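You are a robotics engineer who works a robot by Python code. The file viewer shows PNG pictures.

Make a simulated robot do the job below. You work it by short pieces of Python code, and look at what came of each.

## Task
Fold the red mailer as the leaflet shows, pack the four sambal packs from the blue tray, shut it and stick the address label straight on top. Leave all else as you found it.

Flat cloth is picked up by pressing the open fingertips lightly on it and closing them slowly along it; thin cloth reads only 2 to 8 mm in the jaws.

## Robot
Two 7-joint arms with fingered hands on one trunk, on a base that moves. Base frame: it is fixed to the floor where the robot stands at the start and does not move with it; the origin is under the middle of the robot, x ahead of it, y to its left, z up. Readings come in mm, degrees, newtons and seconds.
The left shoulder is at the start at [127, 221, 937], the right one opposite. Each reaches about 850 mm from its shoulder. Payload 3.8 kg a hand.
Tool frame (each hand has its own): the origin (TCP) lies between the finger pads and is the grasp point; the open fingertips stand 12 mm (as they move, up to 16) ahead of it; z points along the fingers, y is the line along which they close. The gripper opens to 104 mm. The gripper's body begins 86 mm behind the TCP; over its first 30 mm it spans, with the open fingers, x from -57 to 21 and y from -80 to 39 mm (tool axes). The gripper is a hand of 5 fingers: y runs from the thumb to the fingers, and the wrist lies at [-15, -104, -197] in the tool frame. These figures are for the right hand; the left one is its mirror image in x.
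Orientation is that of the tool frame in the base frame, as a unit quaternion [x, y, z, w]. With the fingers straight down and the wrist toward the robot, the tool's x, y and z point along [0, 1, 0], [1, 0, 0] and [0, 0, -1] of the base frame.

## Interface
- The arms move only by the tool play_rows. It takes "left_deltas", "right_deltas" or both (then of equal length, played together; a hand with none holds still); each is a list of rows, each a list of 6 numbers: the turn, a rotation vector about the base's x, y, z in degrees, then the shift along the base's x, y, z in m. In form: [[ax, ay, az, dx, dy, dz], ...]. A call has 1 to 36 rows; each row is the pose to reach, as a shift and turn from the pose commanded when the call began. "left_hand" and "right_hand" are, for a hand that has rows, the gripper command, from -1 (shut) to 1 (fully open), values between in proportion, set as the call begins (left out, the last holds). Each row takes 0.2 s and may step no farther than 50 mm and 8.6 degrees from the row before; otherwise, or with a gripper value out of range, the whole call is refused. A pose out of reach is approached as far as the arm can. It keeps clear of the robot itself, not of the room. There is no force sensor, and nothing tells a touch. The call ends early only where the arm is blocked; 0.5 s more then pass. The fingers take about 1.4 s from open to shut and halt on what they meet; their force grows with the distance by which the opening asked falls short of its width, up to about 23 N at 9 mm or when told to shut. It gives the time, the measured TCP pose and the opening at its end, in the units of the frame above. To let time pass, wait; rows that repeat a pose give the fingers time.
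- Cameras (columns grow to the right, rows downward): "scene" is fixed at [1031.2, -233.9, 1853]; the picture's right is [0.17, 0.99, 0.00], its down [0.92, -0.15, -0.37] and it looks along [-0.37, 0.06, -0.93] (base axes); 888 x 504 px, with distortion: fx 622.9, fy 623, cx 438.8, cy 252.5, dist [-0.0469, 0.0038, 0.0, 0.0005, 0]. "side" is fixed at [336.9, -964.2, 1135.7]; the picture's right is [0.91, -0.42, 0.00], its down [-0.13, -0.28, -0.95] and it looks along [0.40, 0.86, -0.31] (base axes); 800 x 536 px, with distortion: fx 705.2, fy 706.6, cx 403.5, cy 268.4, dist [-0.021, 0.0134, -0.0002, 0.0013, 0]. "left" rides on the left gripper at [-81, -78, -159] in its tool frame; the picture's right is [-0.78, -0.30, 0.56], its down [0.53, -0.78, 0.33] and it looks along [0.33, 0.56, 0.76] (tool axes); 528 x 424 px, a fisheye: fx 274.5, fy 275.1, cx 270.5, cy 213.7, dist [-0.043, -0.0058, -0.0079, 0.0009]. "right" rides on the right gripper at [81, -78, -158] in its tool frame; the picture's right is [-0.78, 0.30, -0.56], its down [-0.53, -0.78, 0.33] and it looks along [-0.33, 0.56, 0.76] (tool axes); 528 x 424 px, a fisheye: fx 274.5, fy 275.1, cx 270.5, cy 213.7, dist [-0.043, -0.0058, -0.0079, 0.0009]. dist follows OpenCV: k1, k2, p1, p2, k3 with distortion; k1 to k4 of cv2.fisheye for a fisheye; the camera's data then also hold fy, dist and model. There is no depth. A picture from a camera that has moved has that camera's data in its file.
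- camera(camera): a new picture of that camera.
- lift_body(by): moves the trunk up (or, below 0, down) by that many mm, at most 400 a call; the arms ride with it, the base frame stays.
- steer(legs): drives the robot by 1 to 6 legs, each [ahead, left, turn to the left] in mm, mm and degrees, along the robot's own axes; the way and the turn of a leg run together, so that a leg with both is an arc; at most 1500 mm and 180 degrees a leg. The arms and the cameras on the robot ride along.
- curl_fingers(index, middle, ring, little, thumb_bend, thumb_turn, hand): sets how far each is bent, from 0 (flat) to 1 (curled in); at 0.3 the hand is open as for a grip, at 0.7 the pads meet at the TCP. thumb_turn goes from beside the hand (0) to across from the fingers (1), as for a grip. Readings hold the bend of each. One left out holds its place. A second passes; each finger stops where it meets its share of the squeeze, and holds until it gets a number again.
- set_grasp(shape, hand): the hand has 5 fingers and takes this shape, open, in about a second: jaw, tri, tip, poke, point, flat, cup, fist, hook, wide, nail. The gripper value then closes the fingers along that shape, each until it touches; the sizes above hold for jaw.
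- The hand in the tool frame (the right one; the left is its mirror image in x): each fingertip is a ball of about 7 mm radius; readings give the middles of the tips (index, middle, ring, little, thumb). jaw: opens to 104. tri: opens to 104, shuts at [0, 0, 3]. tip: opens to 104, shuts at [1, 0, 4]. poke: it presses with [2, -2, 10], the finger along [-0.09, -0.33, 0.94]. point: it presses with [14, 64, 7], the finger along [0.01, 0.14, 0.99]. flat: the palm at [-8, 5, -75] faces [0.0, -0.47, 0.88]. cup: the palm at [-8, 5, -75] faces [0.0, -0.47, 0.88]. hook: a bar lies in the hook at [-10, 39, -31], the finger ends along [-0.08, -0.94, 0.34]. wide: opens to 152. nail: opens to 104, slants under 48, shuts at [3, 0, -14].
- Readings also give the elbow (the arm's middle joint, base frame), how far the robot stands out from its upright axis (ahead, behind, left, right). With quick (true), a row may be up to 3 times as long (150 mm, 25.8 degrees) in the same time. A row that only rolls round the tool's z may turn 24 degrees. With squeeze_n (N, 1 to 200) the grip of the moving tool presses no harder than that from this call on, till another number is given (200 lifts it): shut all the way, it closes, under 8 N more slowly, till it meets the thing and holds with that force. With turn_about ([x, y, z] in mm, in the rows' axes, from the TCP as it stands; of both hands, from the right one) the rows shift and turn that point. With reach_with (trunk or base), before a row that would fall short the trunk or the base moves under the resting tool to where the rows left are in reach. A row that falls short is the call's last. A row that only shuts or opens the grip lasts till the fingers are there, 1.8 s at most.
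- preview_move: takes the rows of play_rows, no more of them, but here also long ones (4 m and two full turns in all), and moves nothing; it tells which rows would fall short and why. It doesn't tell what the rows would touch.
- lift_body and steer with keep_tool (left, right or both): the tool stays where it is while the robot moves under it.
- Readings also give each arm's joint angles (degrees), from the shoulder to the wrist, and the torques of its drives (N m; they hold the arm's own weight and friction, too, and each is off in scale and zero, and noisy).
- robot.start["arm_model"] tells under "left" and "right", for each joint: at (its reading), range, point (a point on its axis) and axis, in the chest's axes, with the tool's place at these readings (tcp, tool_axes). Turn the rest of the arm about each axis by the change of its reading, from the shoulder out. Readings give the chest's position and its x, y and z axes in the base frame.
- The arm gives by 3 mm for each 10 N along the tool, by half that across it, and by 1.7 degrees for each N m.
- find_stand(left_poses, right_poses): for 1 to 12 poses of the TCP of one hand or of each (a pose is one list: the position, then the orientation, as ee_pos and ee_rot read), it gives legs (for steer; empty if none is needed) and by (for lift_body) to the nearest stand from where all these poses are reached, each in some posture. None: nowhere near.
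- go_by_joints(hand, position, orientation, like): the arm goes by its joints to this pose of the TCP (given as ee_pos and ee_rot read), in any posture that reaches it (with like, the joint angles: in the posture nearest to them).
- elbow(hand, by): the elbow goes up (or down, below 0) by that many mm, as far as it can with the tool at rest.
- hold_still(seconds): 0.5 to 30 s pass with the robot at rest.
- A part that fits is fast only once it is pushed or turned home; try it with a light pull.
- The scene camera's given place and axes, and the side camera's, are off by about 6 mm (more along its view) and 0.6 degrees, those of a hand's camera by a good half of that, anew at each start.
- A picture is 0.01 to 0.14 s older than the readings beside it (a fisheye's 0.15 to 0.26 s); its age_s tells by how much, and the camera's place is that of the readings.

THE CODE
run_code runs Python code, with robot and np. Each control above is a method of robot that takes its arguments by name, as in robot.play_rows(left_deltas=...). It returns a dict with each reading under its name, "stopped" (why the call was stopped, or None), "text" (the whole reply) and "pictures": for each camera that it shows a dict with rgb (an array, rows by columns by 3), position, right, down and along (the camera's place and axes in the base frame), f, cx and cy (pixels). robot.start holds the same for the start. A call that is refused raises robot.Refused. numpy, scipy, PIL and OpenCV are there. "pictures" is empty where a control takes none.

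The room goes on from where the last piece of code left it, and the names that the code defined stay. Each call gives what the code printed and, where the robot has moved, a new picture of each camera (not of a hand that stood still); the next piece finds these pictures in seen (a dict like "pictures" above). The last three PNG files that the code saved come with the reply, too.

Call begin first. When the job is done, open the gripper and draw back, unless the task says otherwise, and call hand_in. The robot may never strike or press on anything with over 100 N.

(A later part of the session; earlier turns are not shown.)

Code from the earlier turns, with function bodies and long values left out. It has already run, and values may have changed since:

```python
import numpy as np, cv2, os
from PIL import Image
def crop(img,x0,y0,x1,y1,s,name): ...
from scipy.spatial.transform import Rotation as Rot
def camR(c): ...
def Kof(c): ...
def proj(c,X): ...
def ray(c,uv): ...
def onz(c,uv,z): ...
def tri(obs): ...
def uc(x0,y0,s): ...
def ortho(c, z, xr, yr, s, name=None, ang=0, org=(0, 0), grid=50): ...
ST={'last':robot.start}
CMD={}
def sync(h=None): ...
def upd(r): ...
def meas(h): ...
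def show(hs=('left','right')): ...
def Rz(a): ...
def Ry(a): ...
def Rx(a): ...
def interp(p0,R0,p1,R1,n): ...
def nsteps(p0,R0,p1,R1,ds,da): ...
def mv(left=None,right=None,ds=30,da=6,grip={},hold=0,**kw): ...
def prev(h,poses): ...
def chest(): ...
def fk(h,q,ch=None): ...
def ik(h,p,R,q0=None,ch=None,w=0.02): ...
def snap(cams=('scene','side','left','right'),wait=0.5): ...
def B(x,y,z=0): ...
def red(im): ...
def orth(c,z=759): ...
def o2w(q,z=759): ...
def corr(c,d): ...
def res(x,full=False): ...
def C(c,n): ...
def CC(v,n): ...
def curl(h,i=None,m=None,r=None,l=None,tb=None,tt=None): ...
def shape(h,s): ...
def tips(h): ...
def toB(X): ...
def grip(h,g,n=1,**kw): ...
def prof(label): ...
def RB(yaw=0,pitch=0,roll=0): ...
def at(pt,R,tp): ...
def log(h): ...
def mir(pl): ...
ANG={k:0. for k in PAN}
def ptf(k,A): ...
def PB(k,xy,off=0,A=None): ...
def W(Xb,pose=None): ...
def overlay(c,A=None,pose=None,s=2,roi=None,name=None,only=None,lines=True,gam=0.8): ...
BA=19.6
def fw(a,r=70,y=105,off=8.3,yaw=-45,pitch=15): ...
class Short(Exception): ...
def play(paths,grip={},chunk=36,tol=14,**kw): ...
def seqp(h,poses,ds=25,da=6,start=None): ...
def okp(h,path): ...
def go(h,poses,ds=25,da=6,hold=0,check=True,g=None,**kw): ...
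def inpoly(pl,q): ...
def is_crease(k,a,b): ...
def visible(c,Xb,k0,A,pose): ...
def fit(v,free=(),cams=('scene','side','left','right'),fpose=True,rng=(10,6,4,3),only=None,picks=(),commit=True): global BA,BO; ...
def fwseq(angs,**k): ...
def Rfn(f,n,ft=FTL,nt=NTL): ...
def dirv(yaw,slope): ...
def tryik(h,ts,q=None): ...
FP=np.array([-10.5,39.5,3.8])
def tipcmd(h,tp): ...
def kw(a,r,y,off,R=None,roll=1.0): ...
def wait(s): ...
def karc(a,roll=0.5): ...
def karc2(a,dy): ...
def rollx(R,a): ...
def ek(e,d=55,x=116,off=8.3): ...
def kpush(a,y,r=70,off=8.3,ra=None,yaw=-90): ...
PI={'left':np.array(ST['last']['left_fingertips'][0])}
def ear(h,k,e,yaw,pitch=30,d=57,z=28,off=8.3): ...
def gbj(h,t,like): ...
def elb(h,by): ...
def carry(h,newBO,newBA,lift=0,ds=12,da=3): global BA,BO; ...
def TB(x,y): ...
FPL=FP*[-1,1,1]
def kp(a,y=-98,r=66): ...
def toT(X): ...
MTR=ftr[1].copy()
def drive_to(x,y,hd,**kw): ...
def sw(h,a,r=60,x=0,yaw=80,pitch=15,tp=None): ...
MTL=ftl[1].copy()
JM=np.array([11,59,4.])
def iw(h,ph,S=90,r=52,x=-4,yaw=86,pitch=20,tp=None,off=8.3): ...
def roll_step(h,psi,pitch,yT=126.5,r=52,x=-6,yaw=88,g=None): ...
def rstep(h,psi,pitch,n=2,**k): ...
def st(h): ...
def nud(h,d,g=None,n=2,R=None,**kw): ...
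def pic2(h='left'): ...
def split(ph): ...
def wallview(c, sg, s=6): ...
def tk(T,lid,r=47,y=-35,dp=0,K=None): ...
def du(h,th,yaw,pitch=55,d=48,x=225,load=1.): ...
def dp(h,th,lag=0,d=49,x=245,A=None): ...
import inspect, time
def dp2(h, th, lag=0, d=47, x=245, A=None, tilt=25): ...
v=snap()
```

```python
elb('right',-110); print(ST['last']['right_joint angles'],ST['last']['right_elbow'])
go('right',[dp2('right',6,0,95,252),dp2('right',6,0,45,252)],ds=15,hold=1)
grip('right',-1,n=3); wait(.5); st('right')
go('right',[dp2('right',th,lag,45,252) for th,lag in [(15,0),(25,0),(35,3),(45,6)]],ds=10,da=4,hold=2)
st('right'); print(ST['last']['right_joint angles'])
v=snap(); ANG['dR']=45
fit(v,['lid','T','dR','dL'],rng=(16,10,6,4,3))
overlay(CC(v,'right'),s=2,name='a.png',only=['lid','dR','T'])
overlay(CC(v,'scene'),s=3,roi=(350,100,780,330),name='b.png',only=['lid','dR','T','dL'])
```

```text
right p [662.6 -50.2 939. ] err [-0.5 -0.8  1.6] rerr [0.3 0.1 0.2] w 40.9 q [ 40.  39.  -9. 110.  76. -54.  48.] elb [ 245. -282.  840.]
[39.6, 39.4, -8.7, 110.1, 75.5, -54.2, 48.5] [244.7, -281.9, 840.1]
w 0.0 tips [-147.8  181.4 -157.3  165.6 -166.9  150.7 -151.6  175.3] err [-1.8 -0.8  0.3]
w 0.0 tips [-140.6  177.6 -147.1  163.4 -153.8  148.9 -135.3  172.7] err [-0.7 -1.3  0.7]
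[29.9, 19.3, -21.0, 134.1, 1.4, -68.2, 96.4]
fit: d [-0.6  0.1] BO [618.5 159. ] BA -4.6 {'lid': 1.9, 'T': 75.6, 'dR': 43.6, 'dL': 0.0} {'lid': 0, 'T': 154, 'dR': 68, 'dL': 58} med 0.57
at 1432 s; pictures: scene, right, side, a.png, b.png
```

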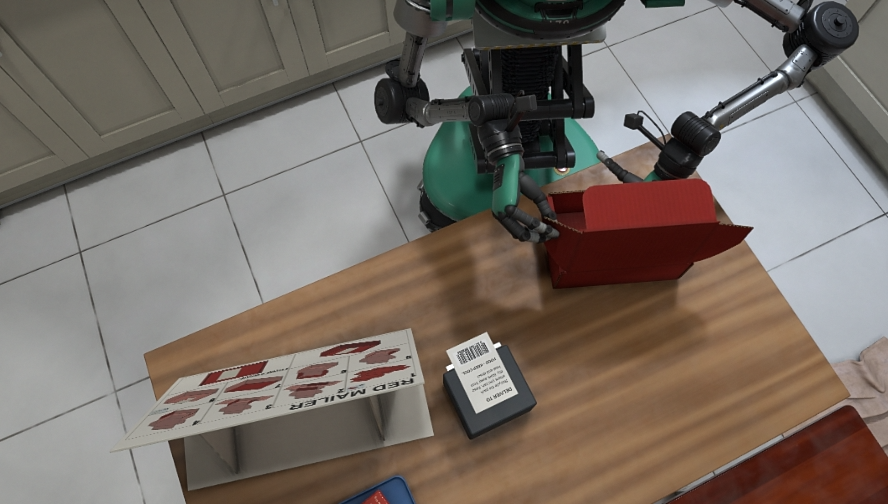

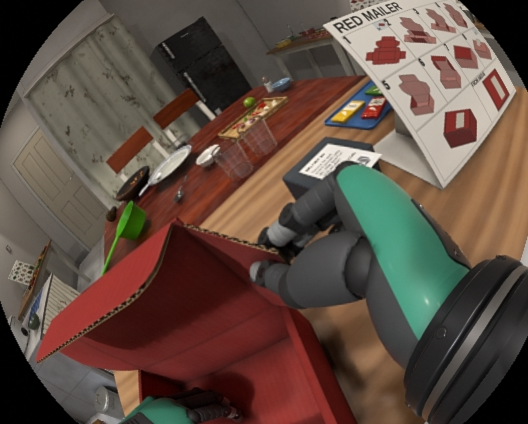

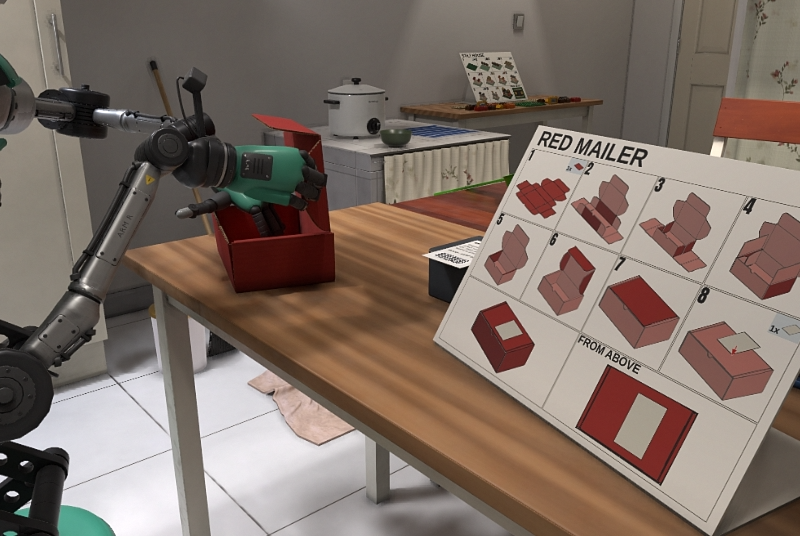

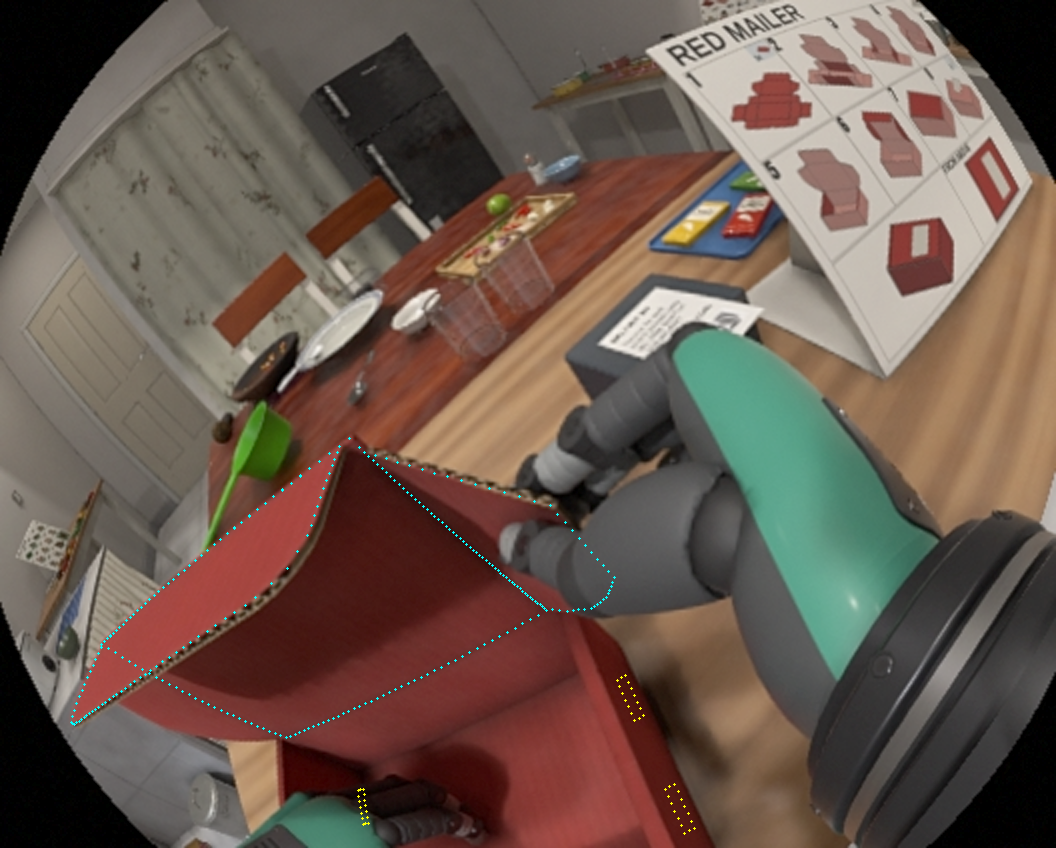

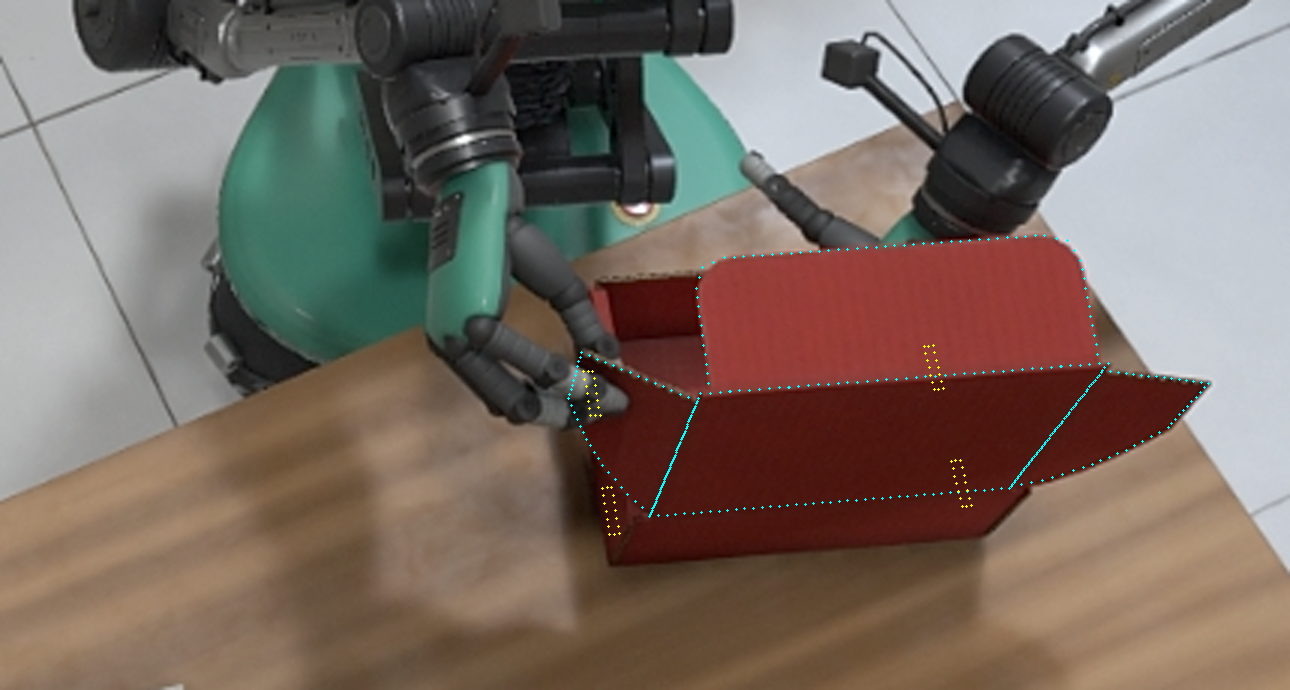

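```python
ps=[dp2('right',th,lag,45,252) for th,lag in [(55,9),(65,13),(75,17),(90,24)]]
tryik('right',ps+[dp2('right',115,40,45,252)])
go('right',ps,ds=10,da=4,hold=2)
st('right'); print(ST['last']['right_joint angles'],ST['last']['right_elbow'])
v=snap(); ANG['dR']=88
fit(v,['lid','T','dR','dL'],rng=(16,10,6,4,3))
overlay(CC(v,'right'),s=2,name='a.png',only=['lid','dR','T'])
overlay(CC(v,'scene'),s=3,roi=(350,50,780,330),name='b.png',only=['lid','dR','T','dL'])
```

```text
[ 29.  14. -26. 135. -13. -73. 102.] e0.0 elb [-361. -349.    4.] wr [-181. -188.  228.] d294
[ 30.  10. -31. 134. -24. -78. 105.] e0.0 elb [-360. -327.    1.] wr [-190. -159.  228.] d297
[ 31.   7. -36. 132. -34. -82. 109.] e0.0 elb [-356. -305.   -0.] wr [-195. -130.  227.] d307
[ 33.   1. -41. 127. -46. -88. 114.] e0.0 elb [-348. -275.    3.] wr [-196.  -88.  227.] d330
[ 36.  -6. -46. 118. -56. -95. 120.] e0.0 elb [-333. -238.   13.] wr [-186.  -36.  228.] d371
w 0.0 tips [-115.3  177.3 -118.1  161.7 -119.8  146.4 -105.2  172.2] err [-1.8 -4.3  0.4]
[37.2, 6.8, -44.4, 127.6, -42.0, -92.8, 119.3] [267.7, -116.1, 774.7]
fit: d [1.1 0.5] BO [619.6 159.5] BA -3.8 {'lid': 2.9, 'T': 76.6, 'dR': 83.1, 'dL': -1.9} {'lid': 0, 'T': 130, 'dR': 71, 'dL': 40} med 0.75
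at 1435 s; pictures: scene, right, side, a.png, b.png
```

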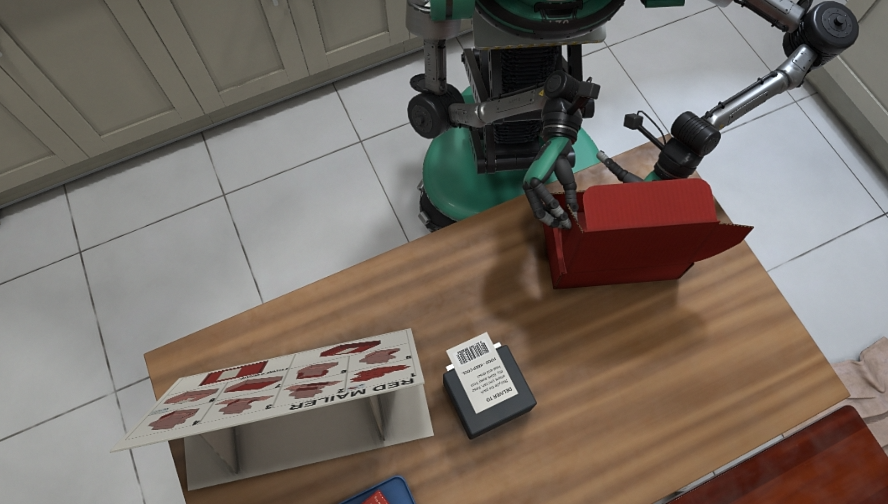

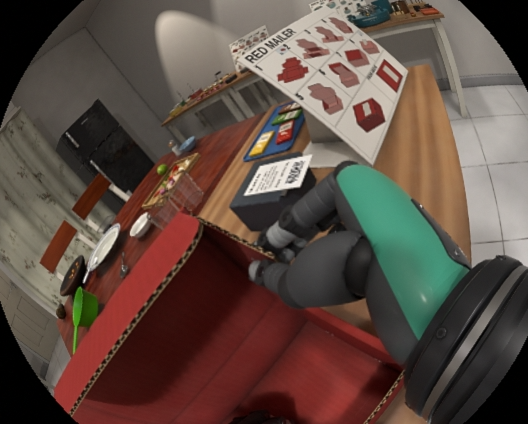

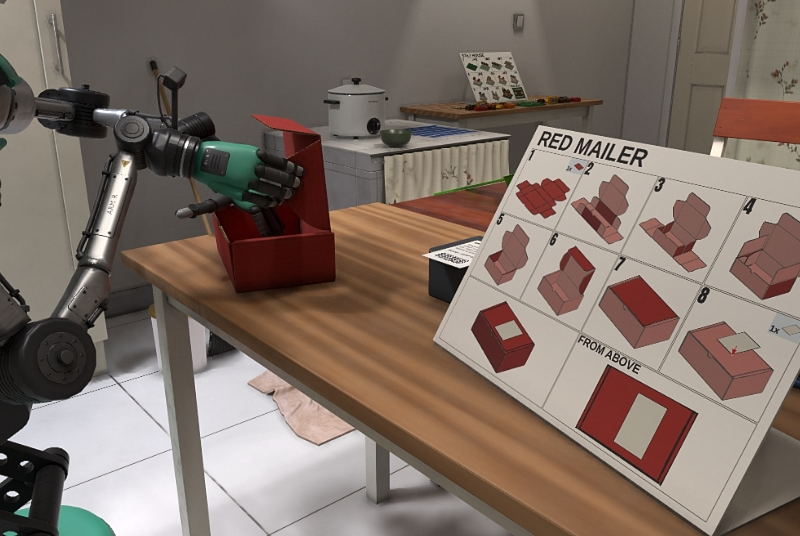

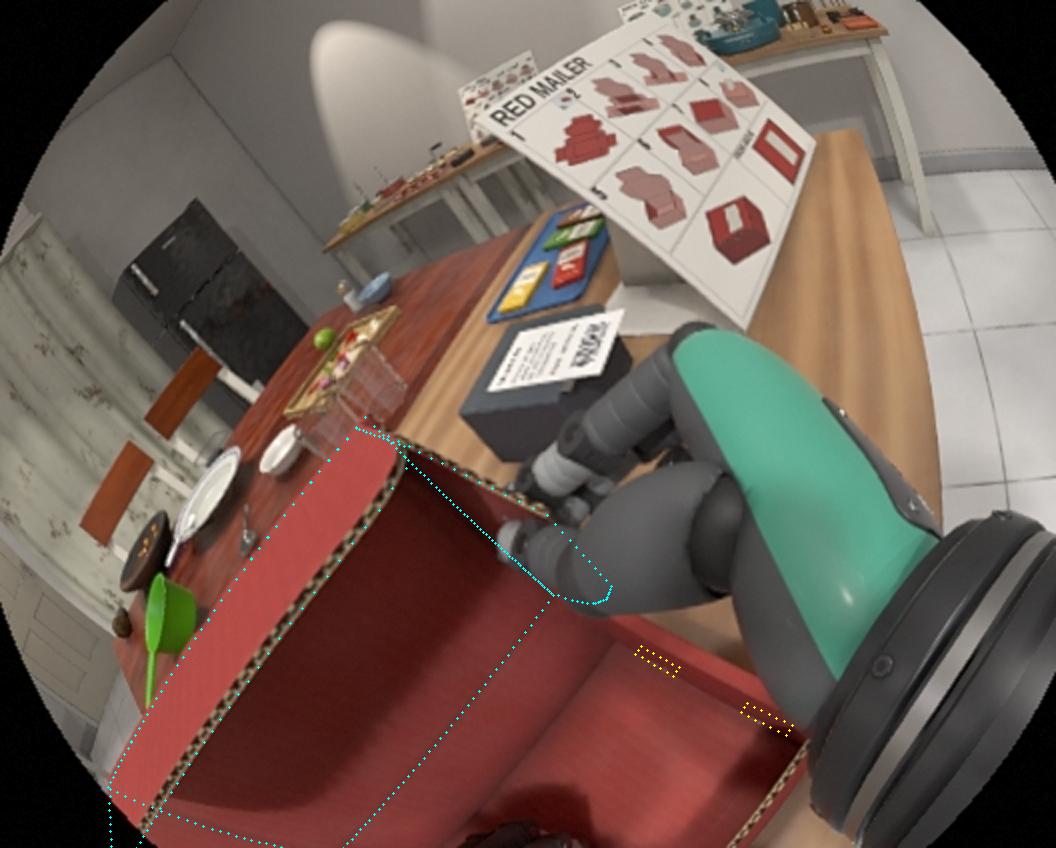

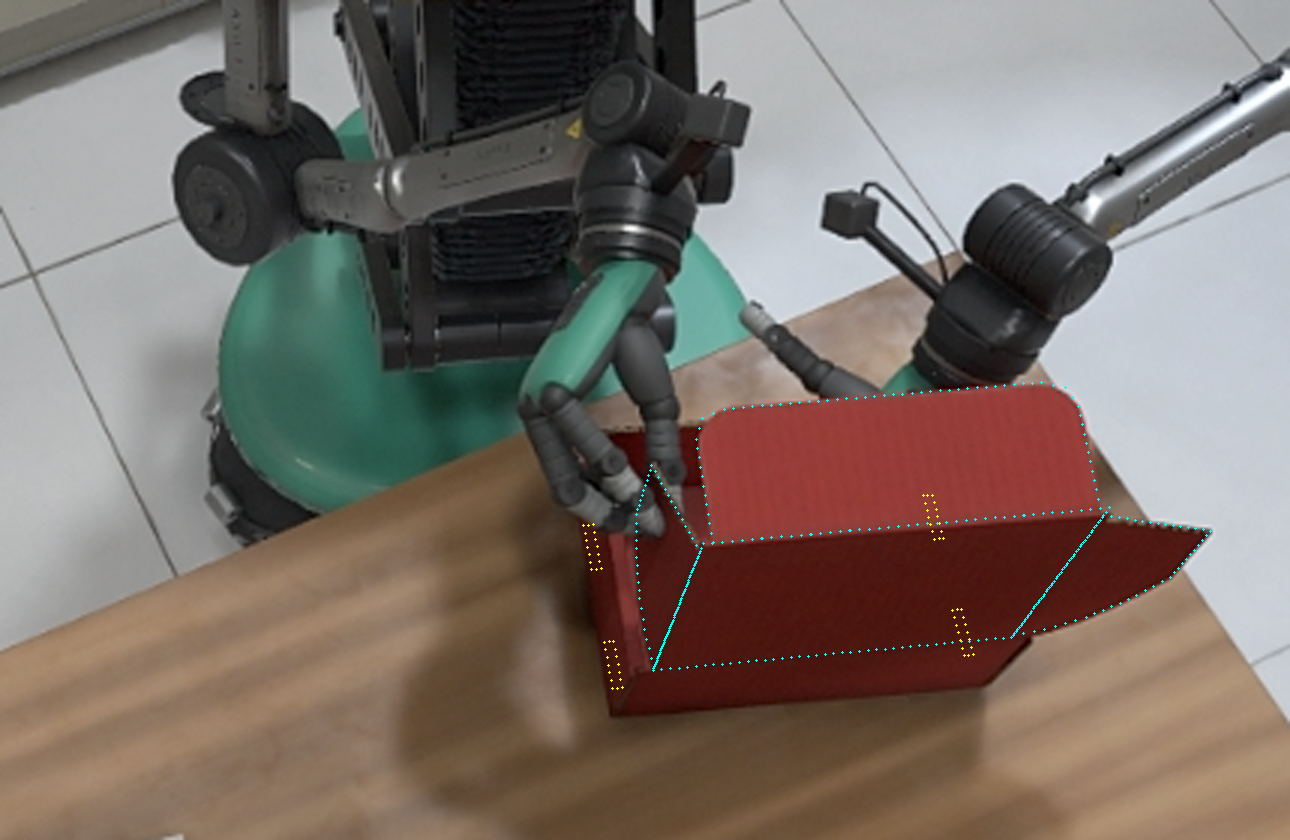

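```python
print(ST['last']['right_bend'])
curl('right',tb=0.58); print(ST['last']['right_bend']); st('right')
ps=[dp2('right',th,lag,45,252) for th,lag in [(100,33),(110,42),(120,51)]]
go('right',ps,ds=8,da=4,hold=2)
st('right'); print(ST['last']['right_joint angles'],ST['last']['right_elbow'])
v=snap(); ANG['dR']=112
fit(v,['lid','T','dR'],rng=(16,10,6,4,3))
overlay(CC(v,'right'),s=2,name='a.png',only=['lid','dR','T'])
overlay(CC(v,'scene'),s=3,roi=(350,50,780,330),name='b.png',only=['lid','dR','T','dL'])
```

```text
[0.65, 0.7, 0.71, 0.72, 0.7, 1.0]
[0.64, 0.71, 0.71, 0.72, 0.59, 1.0]
w 18.3 tips [-115.6  178.1 -116.   162.2 -117.7  146.9  -87.9  171.5] err [-2.  -1.4  0.9]
w 19.3 tips [-94.1 178.  -92.7 162.4 -93.9 146.9 -63.8 172.9] err [-2.3 -1.5  1.6]
[39.2, 2.3, -47.4, 122.1, -46.5, -93.6, 121.5] [276.2, -94.5, 777.9]
fit: d [-0.1 -0.5] BO [619.6 159. ] BA -3.8 {'lid': -0.8, 'T': 76.0, 'dR': 119.5} {'lid': 0, 'T': 134, 'dR': 62} med 0.63
at 1438 s; pictures: scene, right, side, a.png, b.png
```

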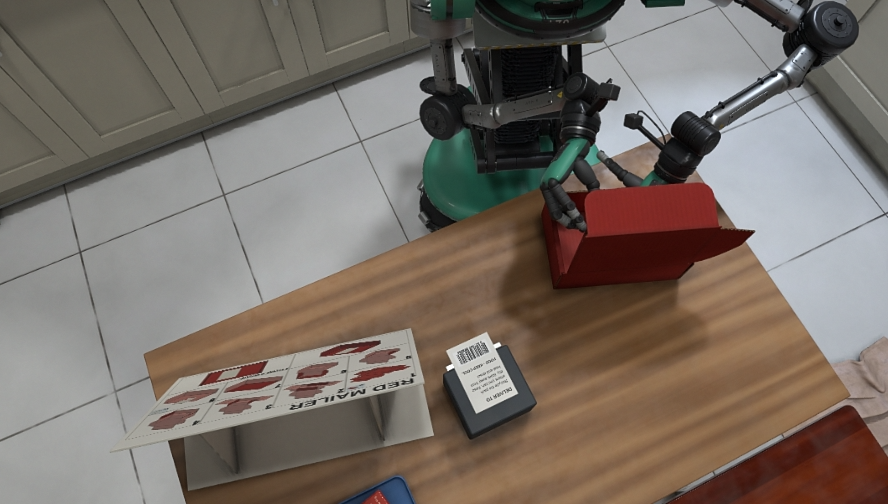

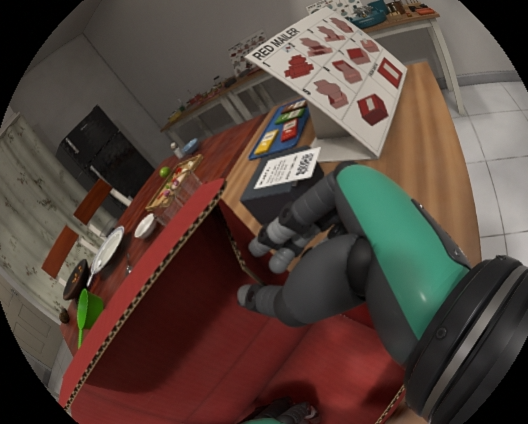

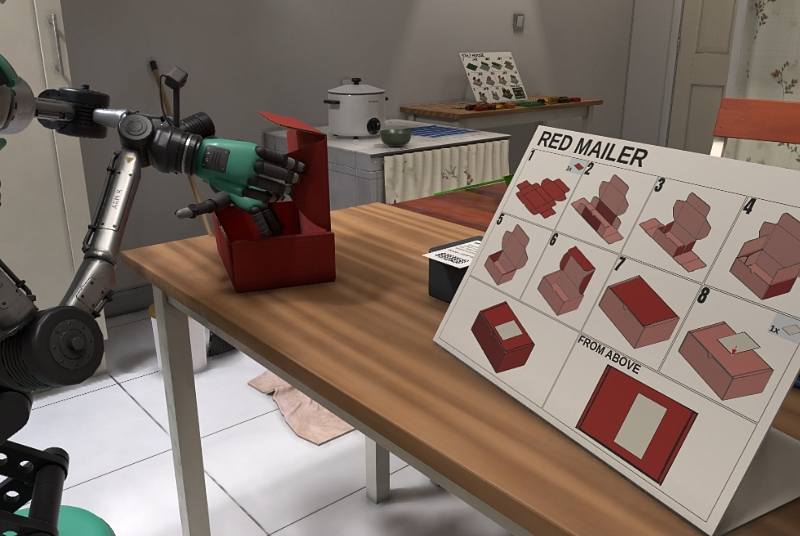

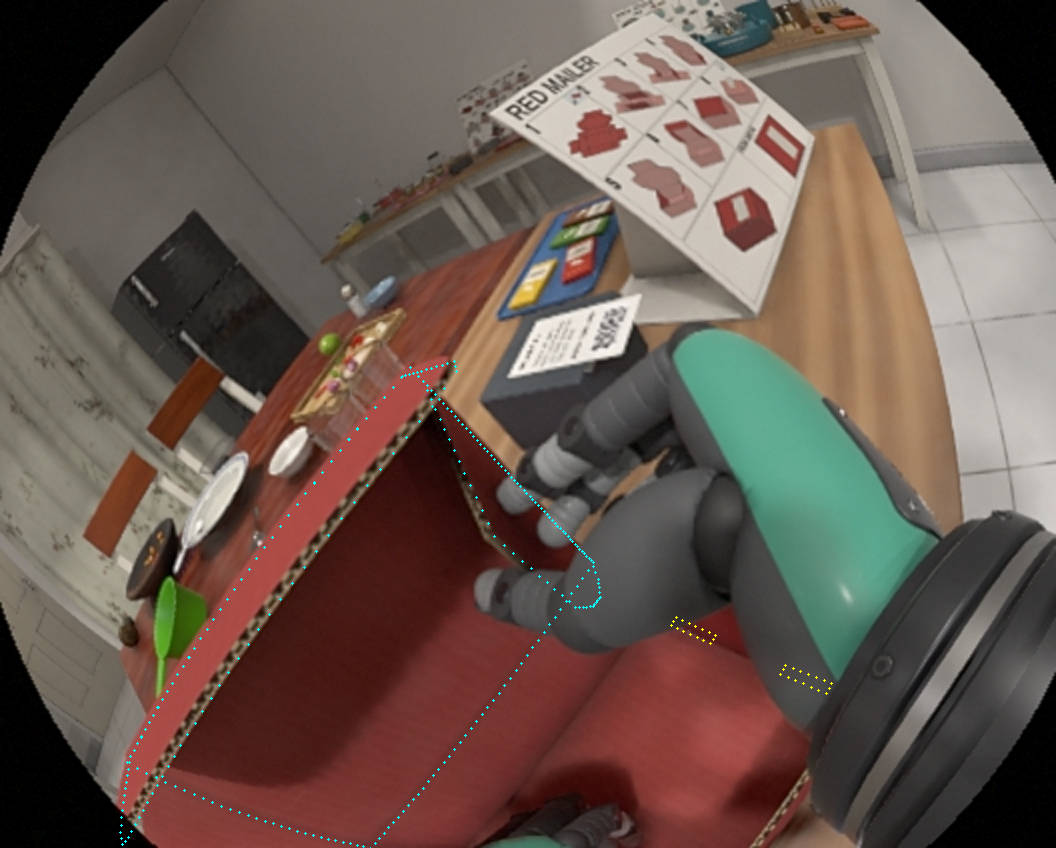

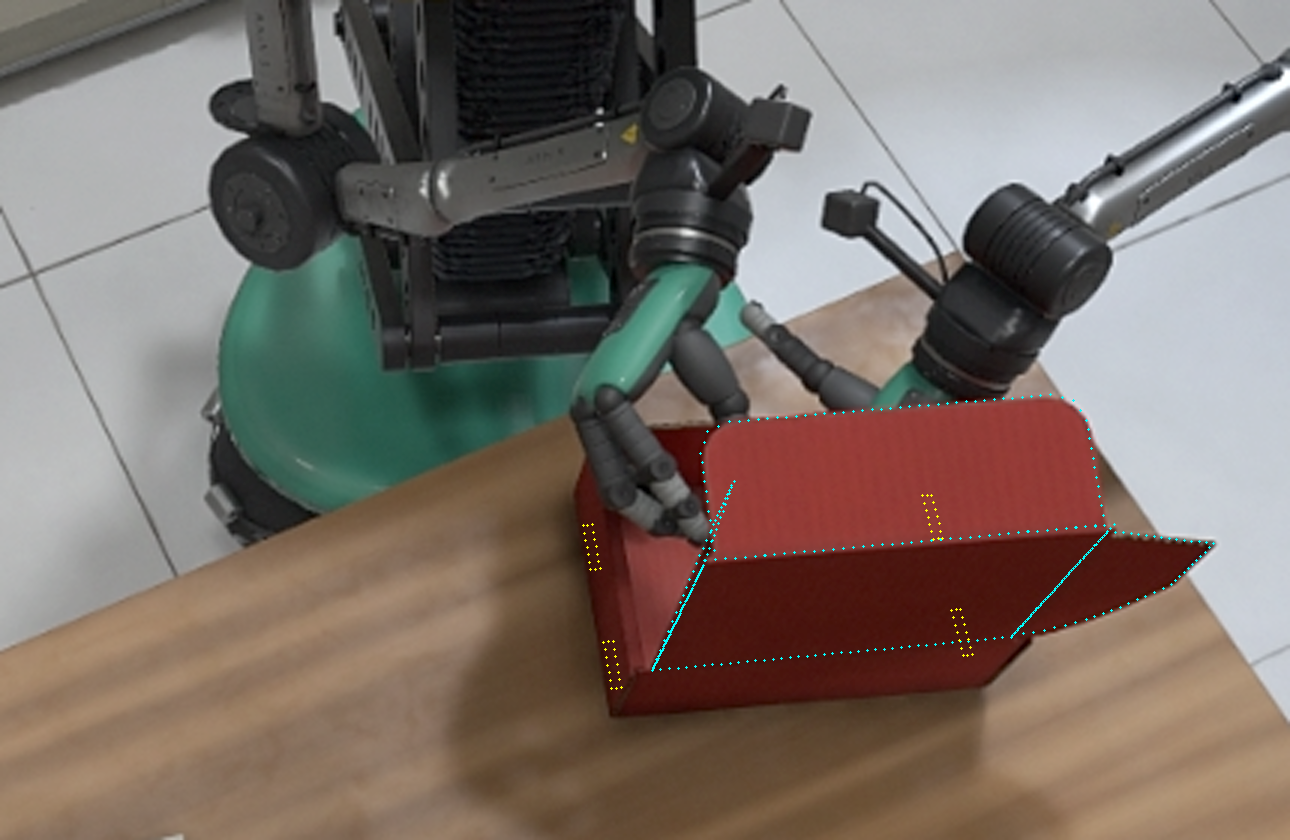

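```python
curl('right',tb=0.45); wait(5)
ps=[dp2('right',th,lag,45,252) for th,lag in [(110,42),(100,33),(88,22),(75,12)]]
go('right',ps,ds=8,da=4,hold=2)
st('right')
v=snap(wait=2); ANG['dR']=92
fit(v,['lid','T','dR'],rng=(16,10,6,4,3))
overlay(CC(v,'right'),s=2,name='a.png',only=['lid','dR','T'])
overlay(CC(v,'scene'),s=3,roi=(350,50,780,330),name='b.png',only=['lid','dR','T','dL'])
```

```text
w 32.4 tips [-121.2  180.4 -124.8  164.3 -127.2  149.6  -84.2  171.7] err [-1.3  0.7  0.6]
fit: d [-0.1  0.2] BO [619.4 159.2] BA -4.2 {'lid': -2.4, 'T': 76.6, 'dR': 94.0} {'lid': 0, 'T': 121, 'dR': 79} med 0.64
at 1448 s; pictures: scene, right, side, a.png, b.png
```

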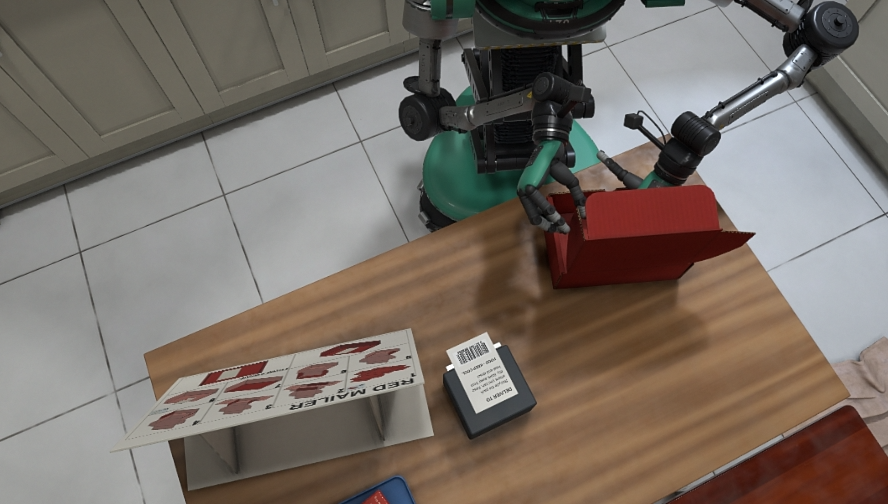

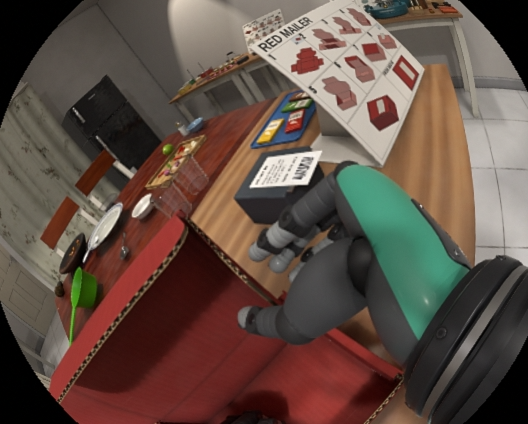

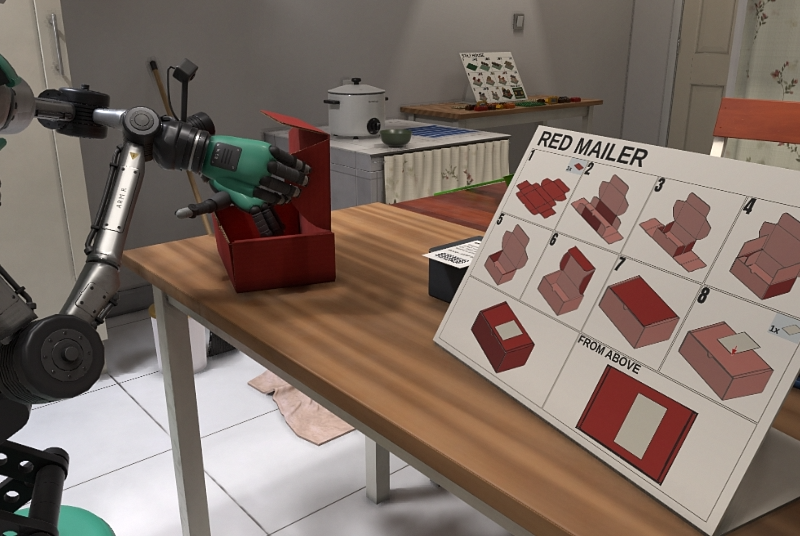

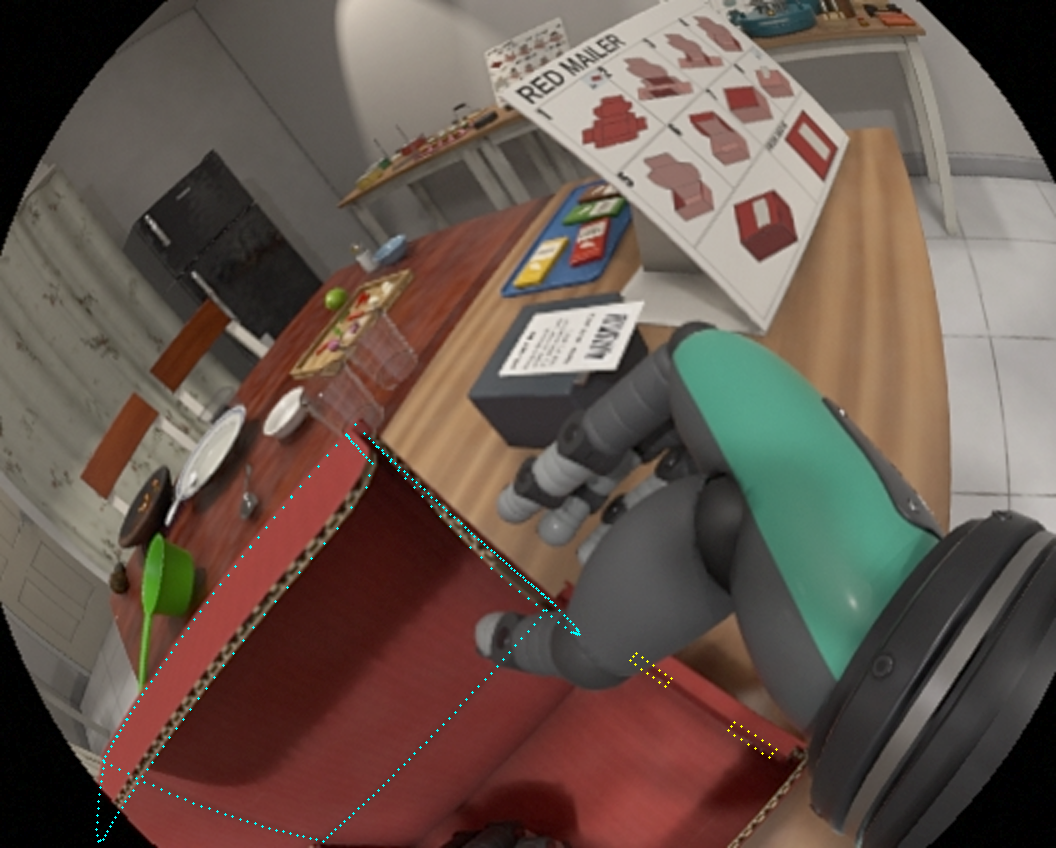

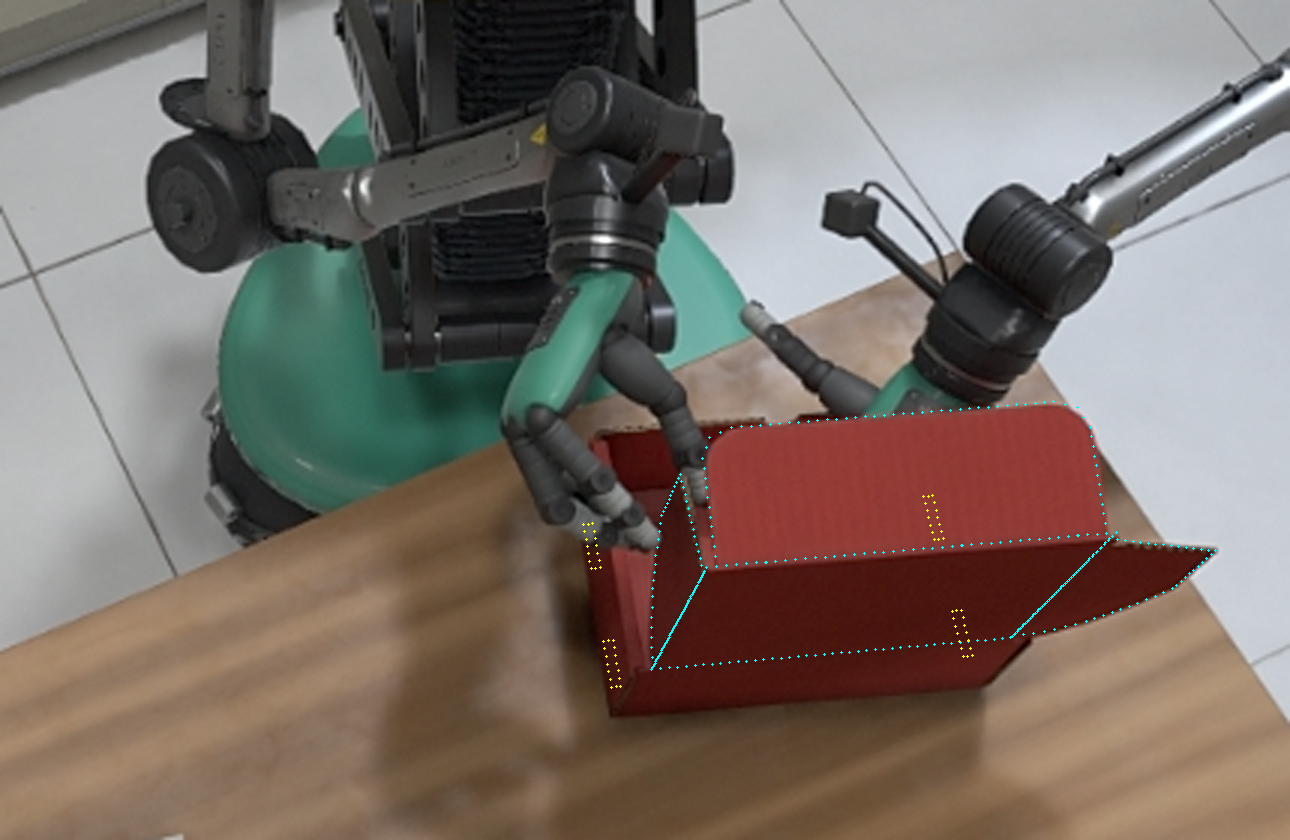

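```python
p,R=CMD['right']
go('right',[(p+Rz(BA).apply([-45,0,5]),R),(p+Rz(BA).apply([-60,-60,15]),R),dp2('right',35,5,120,262)],ds=20,hold=1)
show('right')
print('R'); tryik('right',[at(B(-40,-200,200),RB(45,20),FP),at(B(-40,-140,160),RB(38,0),FP),at(B(-20,-40,120),RB(35,-3),FP),at(B(-3,-15,60),RB(35,-3),FP),at(B(-3,-15,-4),RB(35,-3),FP)])
print('L'); tryik('left',[at(B(-10,25,60),RB(-40,-3),FPL),at(B(-40,50,125),RB(-40,-3),FPL),at(B(-30,200,150),RB(-50,10),FPL),dp2('left',0,0,115,252),dp2('left',0,0,45,252),dp2('left',45,6,45,252),dp2('left',90,24,45,252),dp2('left',120,51,45,252)])
```

```text
right hand would fall short: row 7, 8, 9, 10, 11, 12, 13 (row 7: joint 4 at its end (1 is at the shoulder); short by 17.0 mm and 0.0 degrees; another posture of the arm reaches the last pose; with reach_with the robot looks for a place from which the rows are in reach)
Traceback (most recent call last):
  File "code100", line 2, in <module>
    go('right',[(p+Rz(BA).apply([-45,0,5]),R),(p+Rz(BA).apply([-60,-60,15]),R),dp2('right',35,5,120,262)],ds=20,hold=1)
    ~~^^^^^^^^^^^^^^^^^^^^^^^^^^^^^^^^^^^^^^^^^^^^^^^^^^^^^^^^^^^^^^^^^^^^^^^^^^^^^^^^^^^^^^^^^^^^^^^^^^^^^^^^^^^^^^^^^
  File "code19", line 36, in go
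    if check and not okp(h,path): raise Short('preview')
                                  ^^^^^^^^^^^^^^^^^^^^^^
Short: preview
at 1448 s; pictures: scene, side
```

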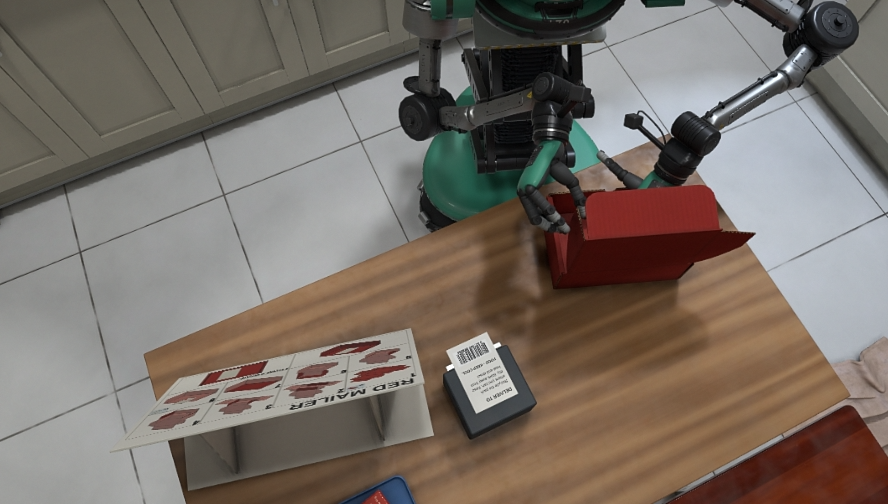

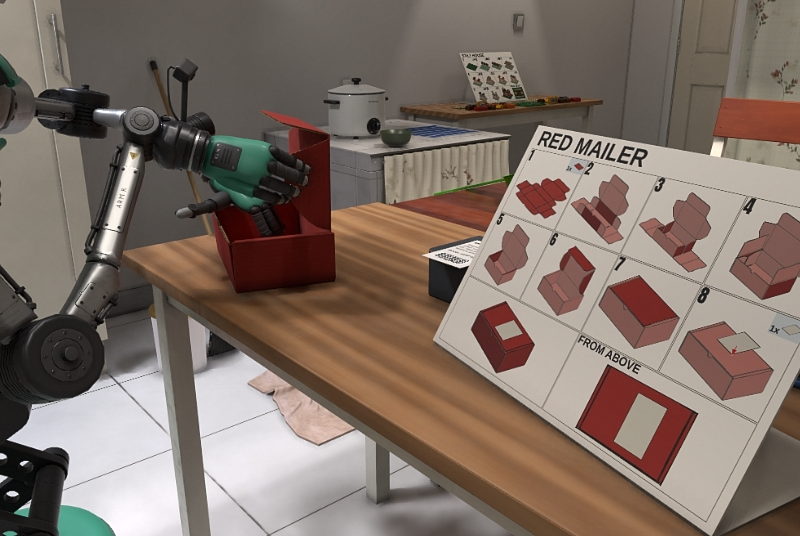

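```python
print(toB(tips('right')).round(0), toB(CMD['right'][0]))
p,R=CMD['right']
ps=[(p+Rz(BA).apply([-40,5,0]),R),(p+Rz(BA).apply([-48,-25,0]),Rz(15)*R),(p+Rz(BA).apply([-48,-70,5]),Rz(32)*R),(p+Rz(BA).apply([-40,-130,10]),Rz(45)*R)]
tryik('right',ps)
ft=np.array(ST['last']['right_fingertips'])
for q in ps: print(toB(q[0]+q[1].apply(ft[[0,4]])).round(0).tolist())
go('right',ps,ds=20,hold=1)
show('right')
print('R'); tryik('right',[at(B(-40,-200,200),RB(45,20),FP),at(B(-40,-140,160),RB(38,0),FP),at(B(-20,-40,120),RB(35,-3),FP),at(B(-3,-15,60),RB(35,-3),FP),at(B(-3,-15,-4),RB(35,-3),FP)])
print('L'); tryik('left',[at(B(-10,25,60),RB(-40,-3),FPL),at(B(-40,50,125),RB(-40,-3),FPL),at(B(-30,200,150),RB(-50,10),FPL),dp2('left',0,0,115,252),dp2('left',0,0,45,252),dp2('left',45,6,45,252),dp2('left',90,24,45,252),dp2('left',120,51,45,252)])
```

```text
[[  35. -121.  180.]
 [  27. -125.  164.]
 [  16. -127.  149.]
 [   1. -134.  140.]
 [   8.  -84.  172.]] [  26.8 -119.9  174.6]
[ 37.  11. -45. 135. -36. -97. 116.] e0.0 elb [-333. -321.   13.] wr [-227. -107.  240.] d293
[ 29.  23. -30. 144. -12. -83. 109.] e2.0 elb [-370. -386.   15.] wr [-228. -191.  240.] d250
[ 20.  35.  -5. 143.  27. -64.  93.] e0.0 elb [-412. -450.   39.] wr [-207. -297.  245.] d253
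[ 18.  37.  12. 132.  63. -61.  64.] e0.0 elb [-421. -466.   49.] wr [-170. -396.  250.] d309
[[-4.0, -117.0, 180.0], [-30.0, -80.0, 171.0]]
[[-12.0, -144.0, 180.0], [-47.0, -116.0, 171.0]]
[[-12.0, -187.0, 185.0], [-54.0, -169.0, 176.0]]
[[-5.0, -245.0, 190.0], [-50.0, -237.0, 181.0]]
right hand would fall short: row 6, 7, 8, 9, 10, 11, 12, 13 (row 6: joint 4 at its end (1 is at the shoulder); short by 4.0 mm and 2.0 degrees; another posture of the arm reaches the last pose; with reach_with the robot looks for a place from which the rows are in reach)
Traceback (most recent call last):
  File "code101", line 7, in <module>
    go('right',ps,ds=20,hold=1)
    ~~^^^^^^^^^^^^^^^^^^^^^^^^^
  File "code19", line 36, in go
    if check and not okp(h,path): raise Short('preview')
                                  ^^^^^^^^^^^^^^^^^^^^^^
Short: preview
at 1448 s; pictures: scene, side
```

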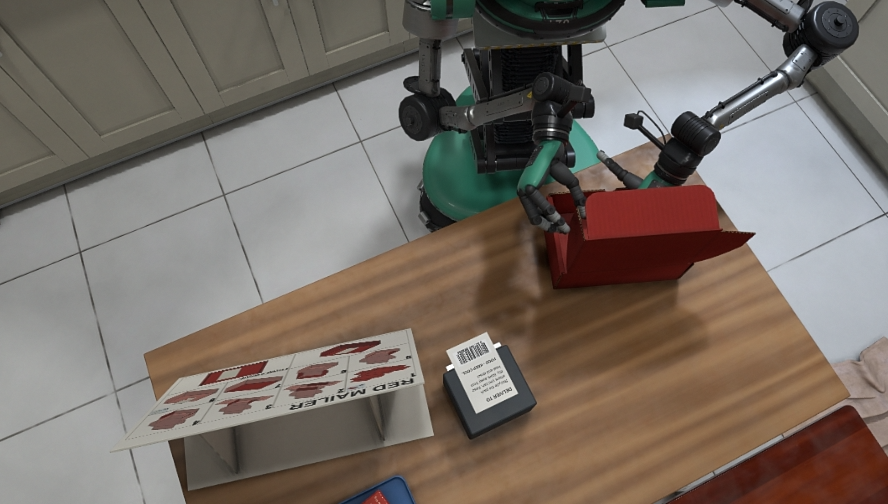

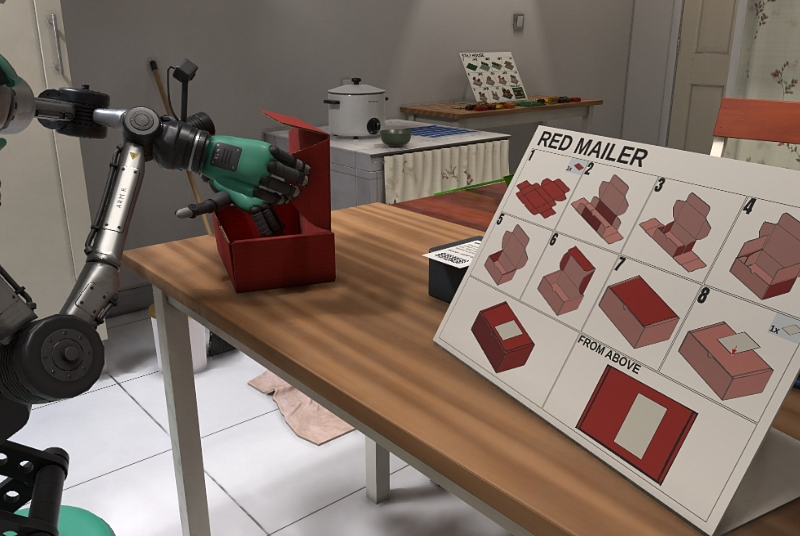

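```python
p,R=CMD['right']
ps=[(p+Rz(BA).apply([-22,3,0]),R),(p+Rz(BA).apply([-16,-25,0]),Rz(12)*R),(p+Rz(BA).apply([-6,-70,0]),Rz(28)*R),(p+Rz(BA).apply([0,-130,5]),Rz(45)*R)]
tryik('right',ps)
for q in ps: print(toB(q[0]+q[1].apply(ft[[0,4]])).round(0).tolist())
go('right',ps,ds=15,hold=1)
show('right')
print('R'); tryik('right',[at(B(-20,-200,200),RB(45,20),FP),at(B(-40,-140,160),RB(38,0),FP),at(B(-20,-40,120),RB(35,-3),FP),at(B(-3,-15,60),RB(35,-3),FP),at(B(-3,-15,-4),RB(35,-3),FP)])
print('L'); tryik('left',[at(B(-10,25,60),RB(-40,-3),FPL),at(B(-40,50,125),RB(-40,-3),FPL),at(B(-30,200,150),RB(-50,10),FPL),dp2('left',0,0,115,252),dp2('left',0,0,45,252),dp2('left',45,6,45,252),dp2('left',90,24,45,252),dp2('left',120,51,45,252)])
```

```text
[ 38.  11. -43. 132. -34. -95. 116.] e0.0 elb [-326. -320.   16.] wr [-209. -109.  240.] d306
[ 33.  21. -31. 138. -13. -83. 110.] e0.0 elb [-350. -375.   19.] wr [-200. -182.  240.] d280
[ 28.  34. -12. 136.  21. -64.  97.] e0.0 elb [-381. -444.   42.] wr [-172. -283.  240.] d288
[ 26.  38.   5. 123.  63. -58.  63.] e0.0 elb [-390. -467.   57.] wr [-130. -396.  245.] d347
[[14.0, -119.0, 180.0], [-12.0, -82.0, 171.0]]
[[20.0, -145.0, 180.0], [-13.0, -114.0, 171.0]]
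[[30.0, -187.0, 180.0], [-11.0, -167.0, 171.0]]
[[35.0, -245.0, 185.0], [-10.0, -237.0, 176.0]]
right p [625.1 -92.7 942. ] err [-2.9 -0.6 -0.1] rerr [-0.1 -0.2  0. ] w 32.4 q [ 24.  56.  -1. 124.  68. -43.  72.] elb [ 177. -337.  884.]
R
[ 46.  63. -11. 132.  81. -64.   4.] e0.0 elb [-366. -543.  172.] wr [-161. -347.  340.] d309
[ 71.  43. -36. 129.  66. -95.  26.] e0.0 elb [-261. -473.  166.] wr [-151. -232.  361.] d322
[ 76.  25. -52. 118.  52. -96.  35.] e0.0 elb [-210. -388.  156.] wr [-126. -120.  328.] d373
[ 72.  22. -58. 112.  45. -89.  35.] e0.0 elb [-217. -376.  134.] wr [-109.  -95.  268.] d396
[ 66.  24. -62. 111.  39. -81.  34.] e0.0 elb [-236. -384.  111.] wr [-109.  -95.  204.] d402
L
[ 91.  60. -75. 124.  70. -64.  26.] e0.0 elb [-281.  394.  240.] wr [-109.  114.  268.] d345
[ 97.  67. -69. 130.  81. -71.  25.] e0.0 elb [-308.  414.  264.] wr [-139.  139.  333.] d318
[ 99.  96. -75. 120. 117. -54. -31.] e0.0 elb [-447.  451.  284.] wr [-140.  338.  323.] d363
[ 91.  77. -78.  87. 150. -44.   4.] e0.0 elb [-357.  435.  259.] wr [-29. 410. 246.] d493
[ 93.  75. -80.  96. 142. -34.  13.] e0.0 elb [-345.  431.  259.] wr [-29. 340. 246.] d461
[ 145.   82. -147.  131.  164.   35.    2.] e35.3 elb [-387.  444.  294.] wr [-160.  227.  194.] d311
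[ 33.  27. -24. 138. 164.  91. -64.] e0.1 elb [-344.  277.   30.] wr [-184.   88.  247.] d278
[ 37.  22. -30. 135. 157.  95. -62.] e0.0 elb [-324.  252.   29.] wr [-177.   54.  247.] d295
at 1452 s; pictures: scene, right, side
```

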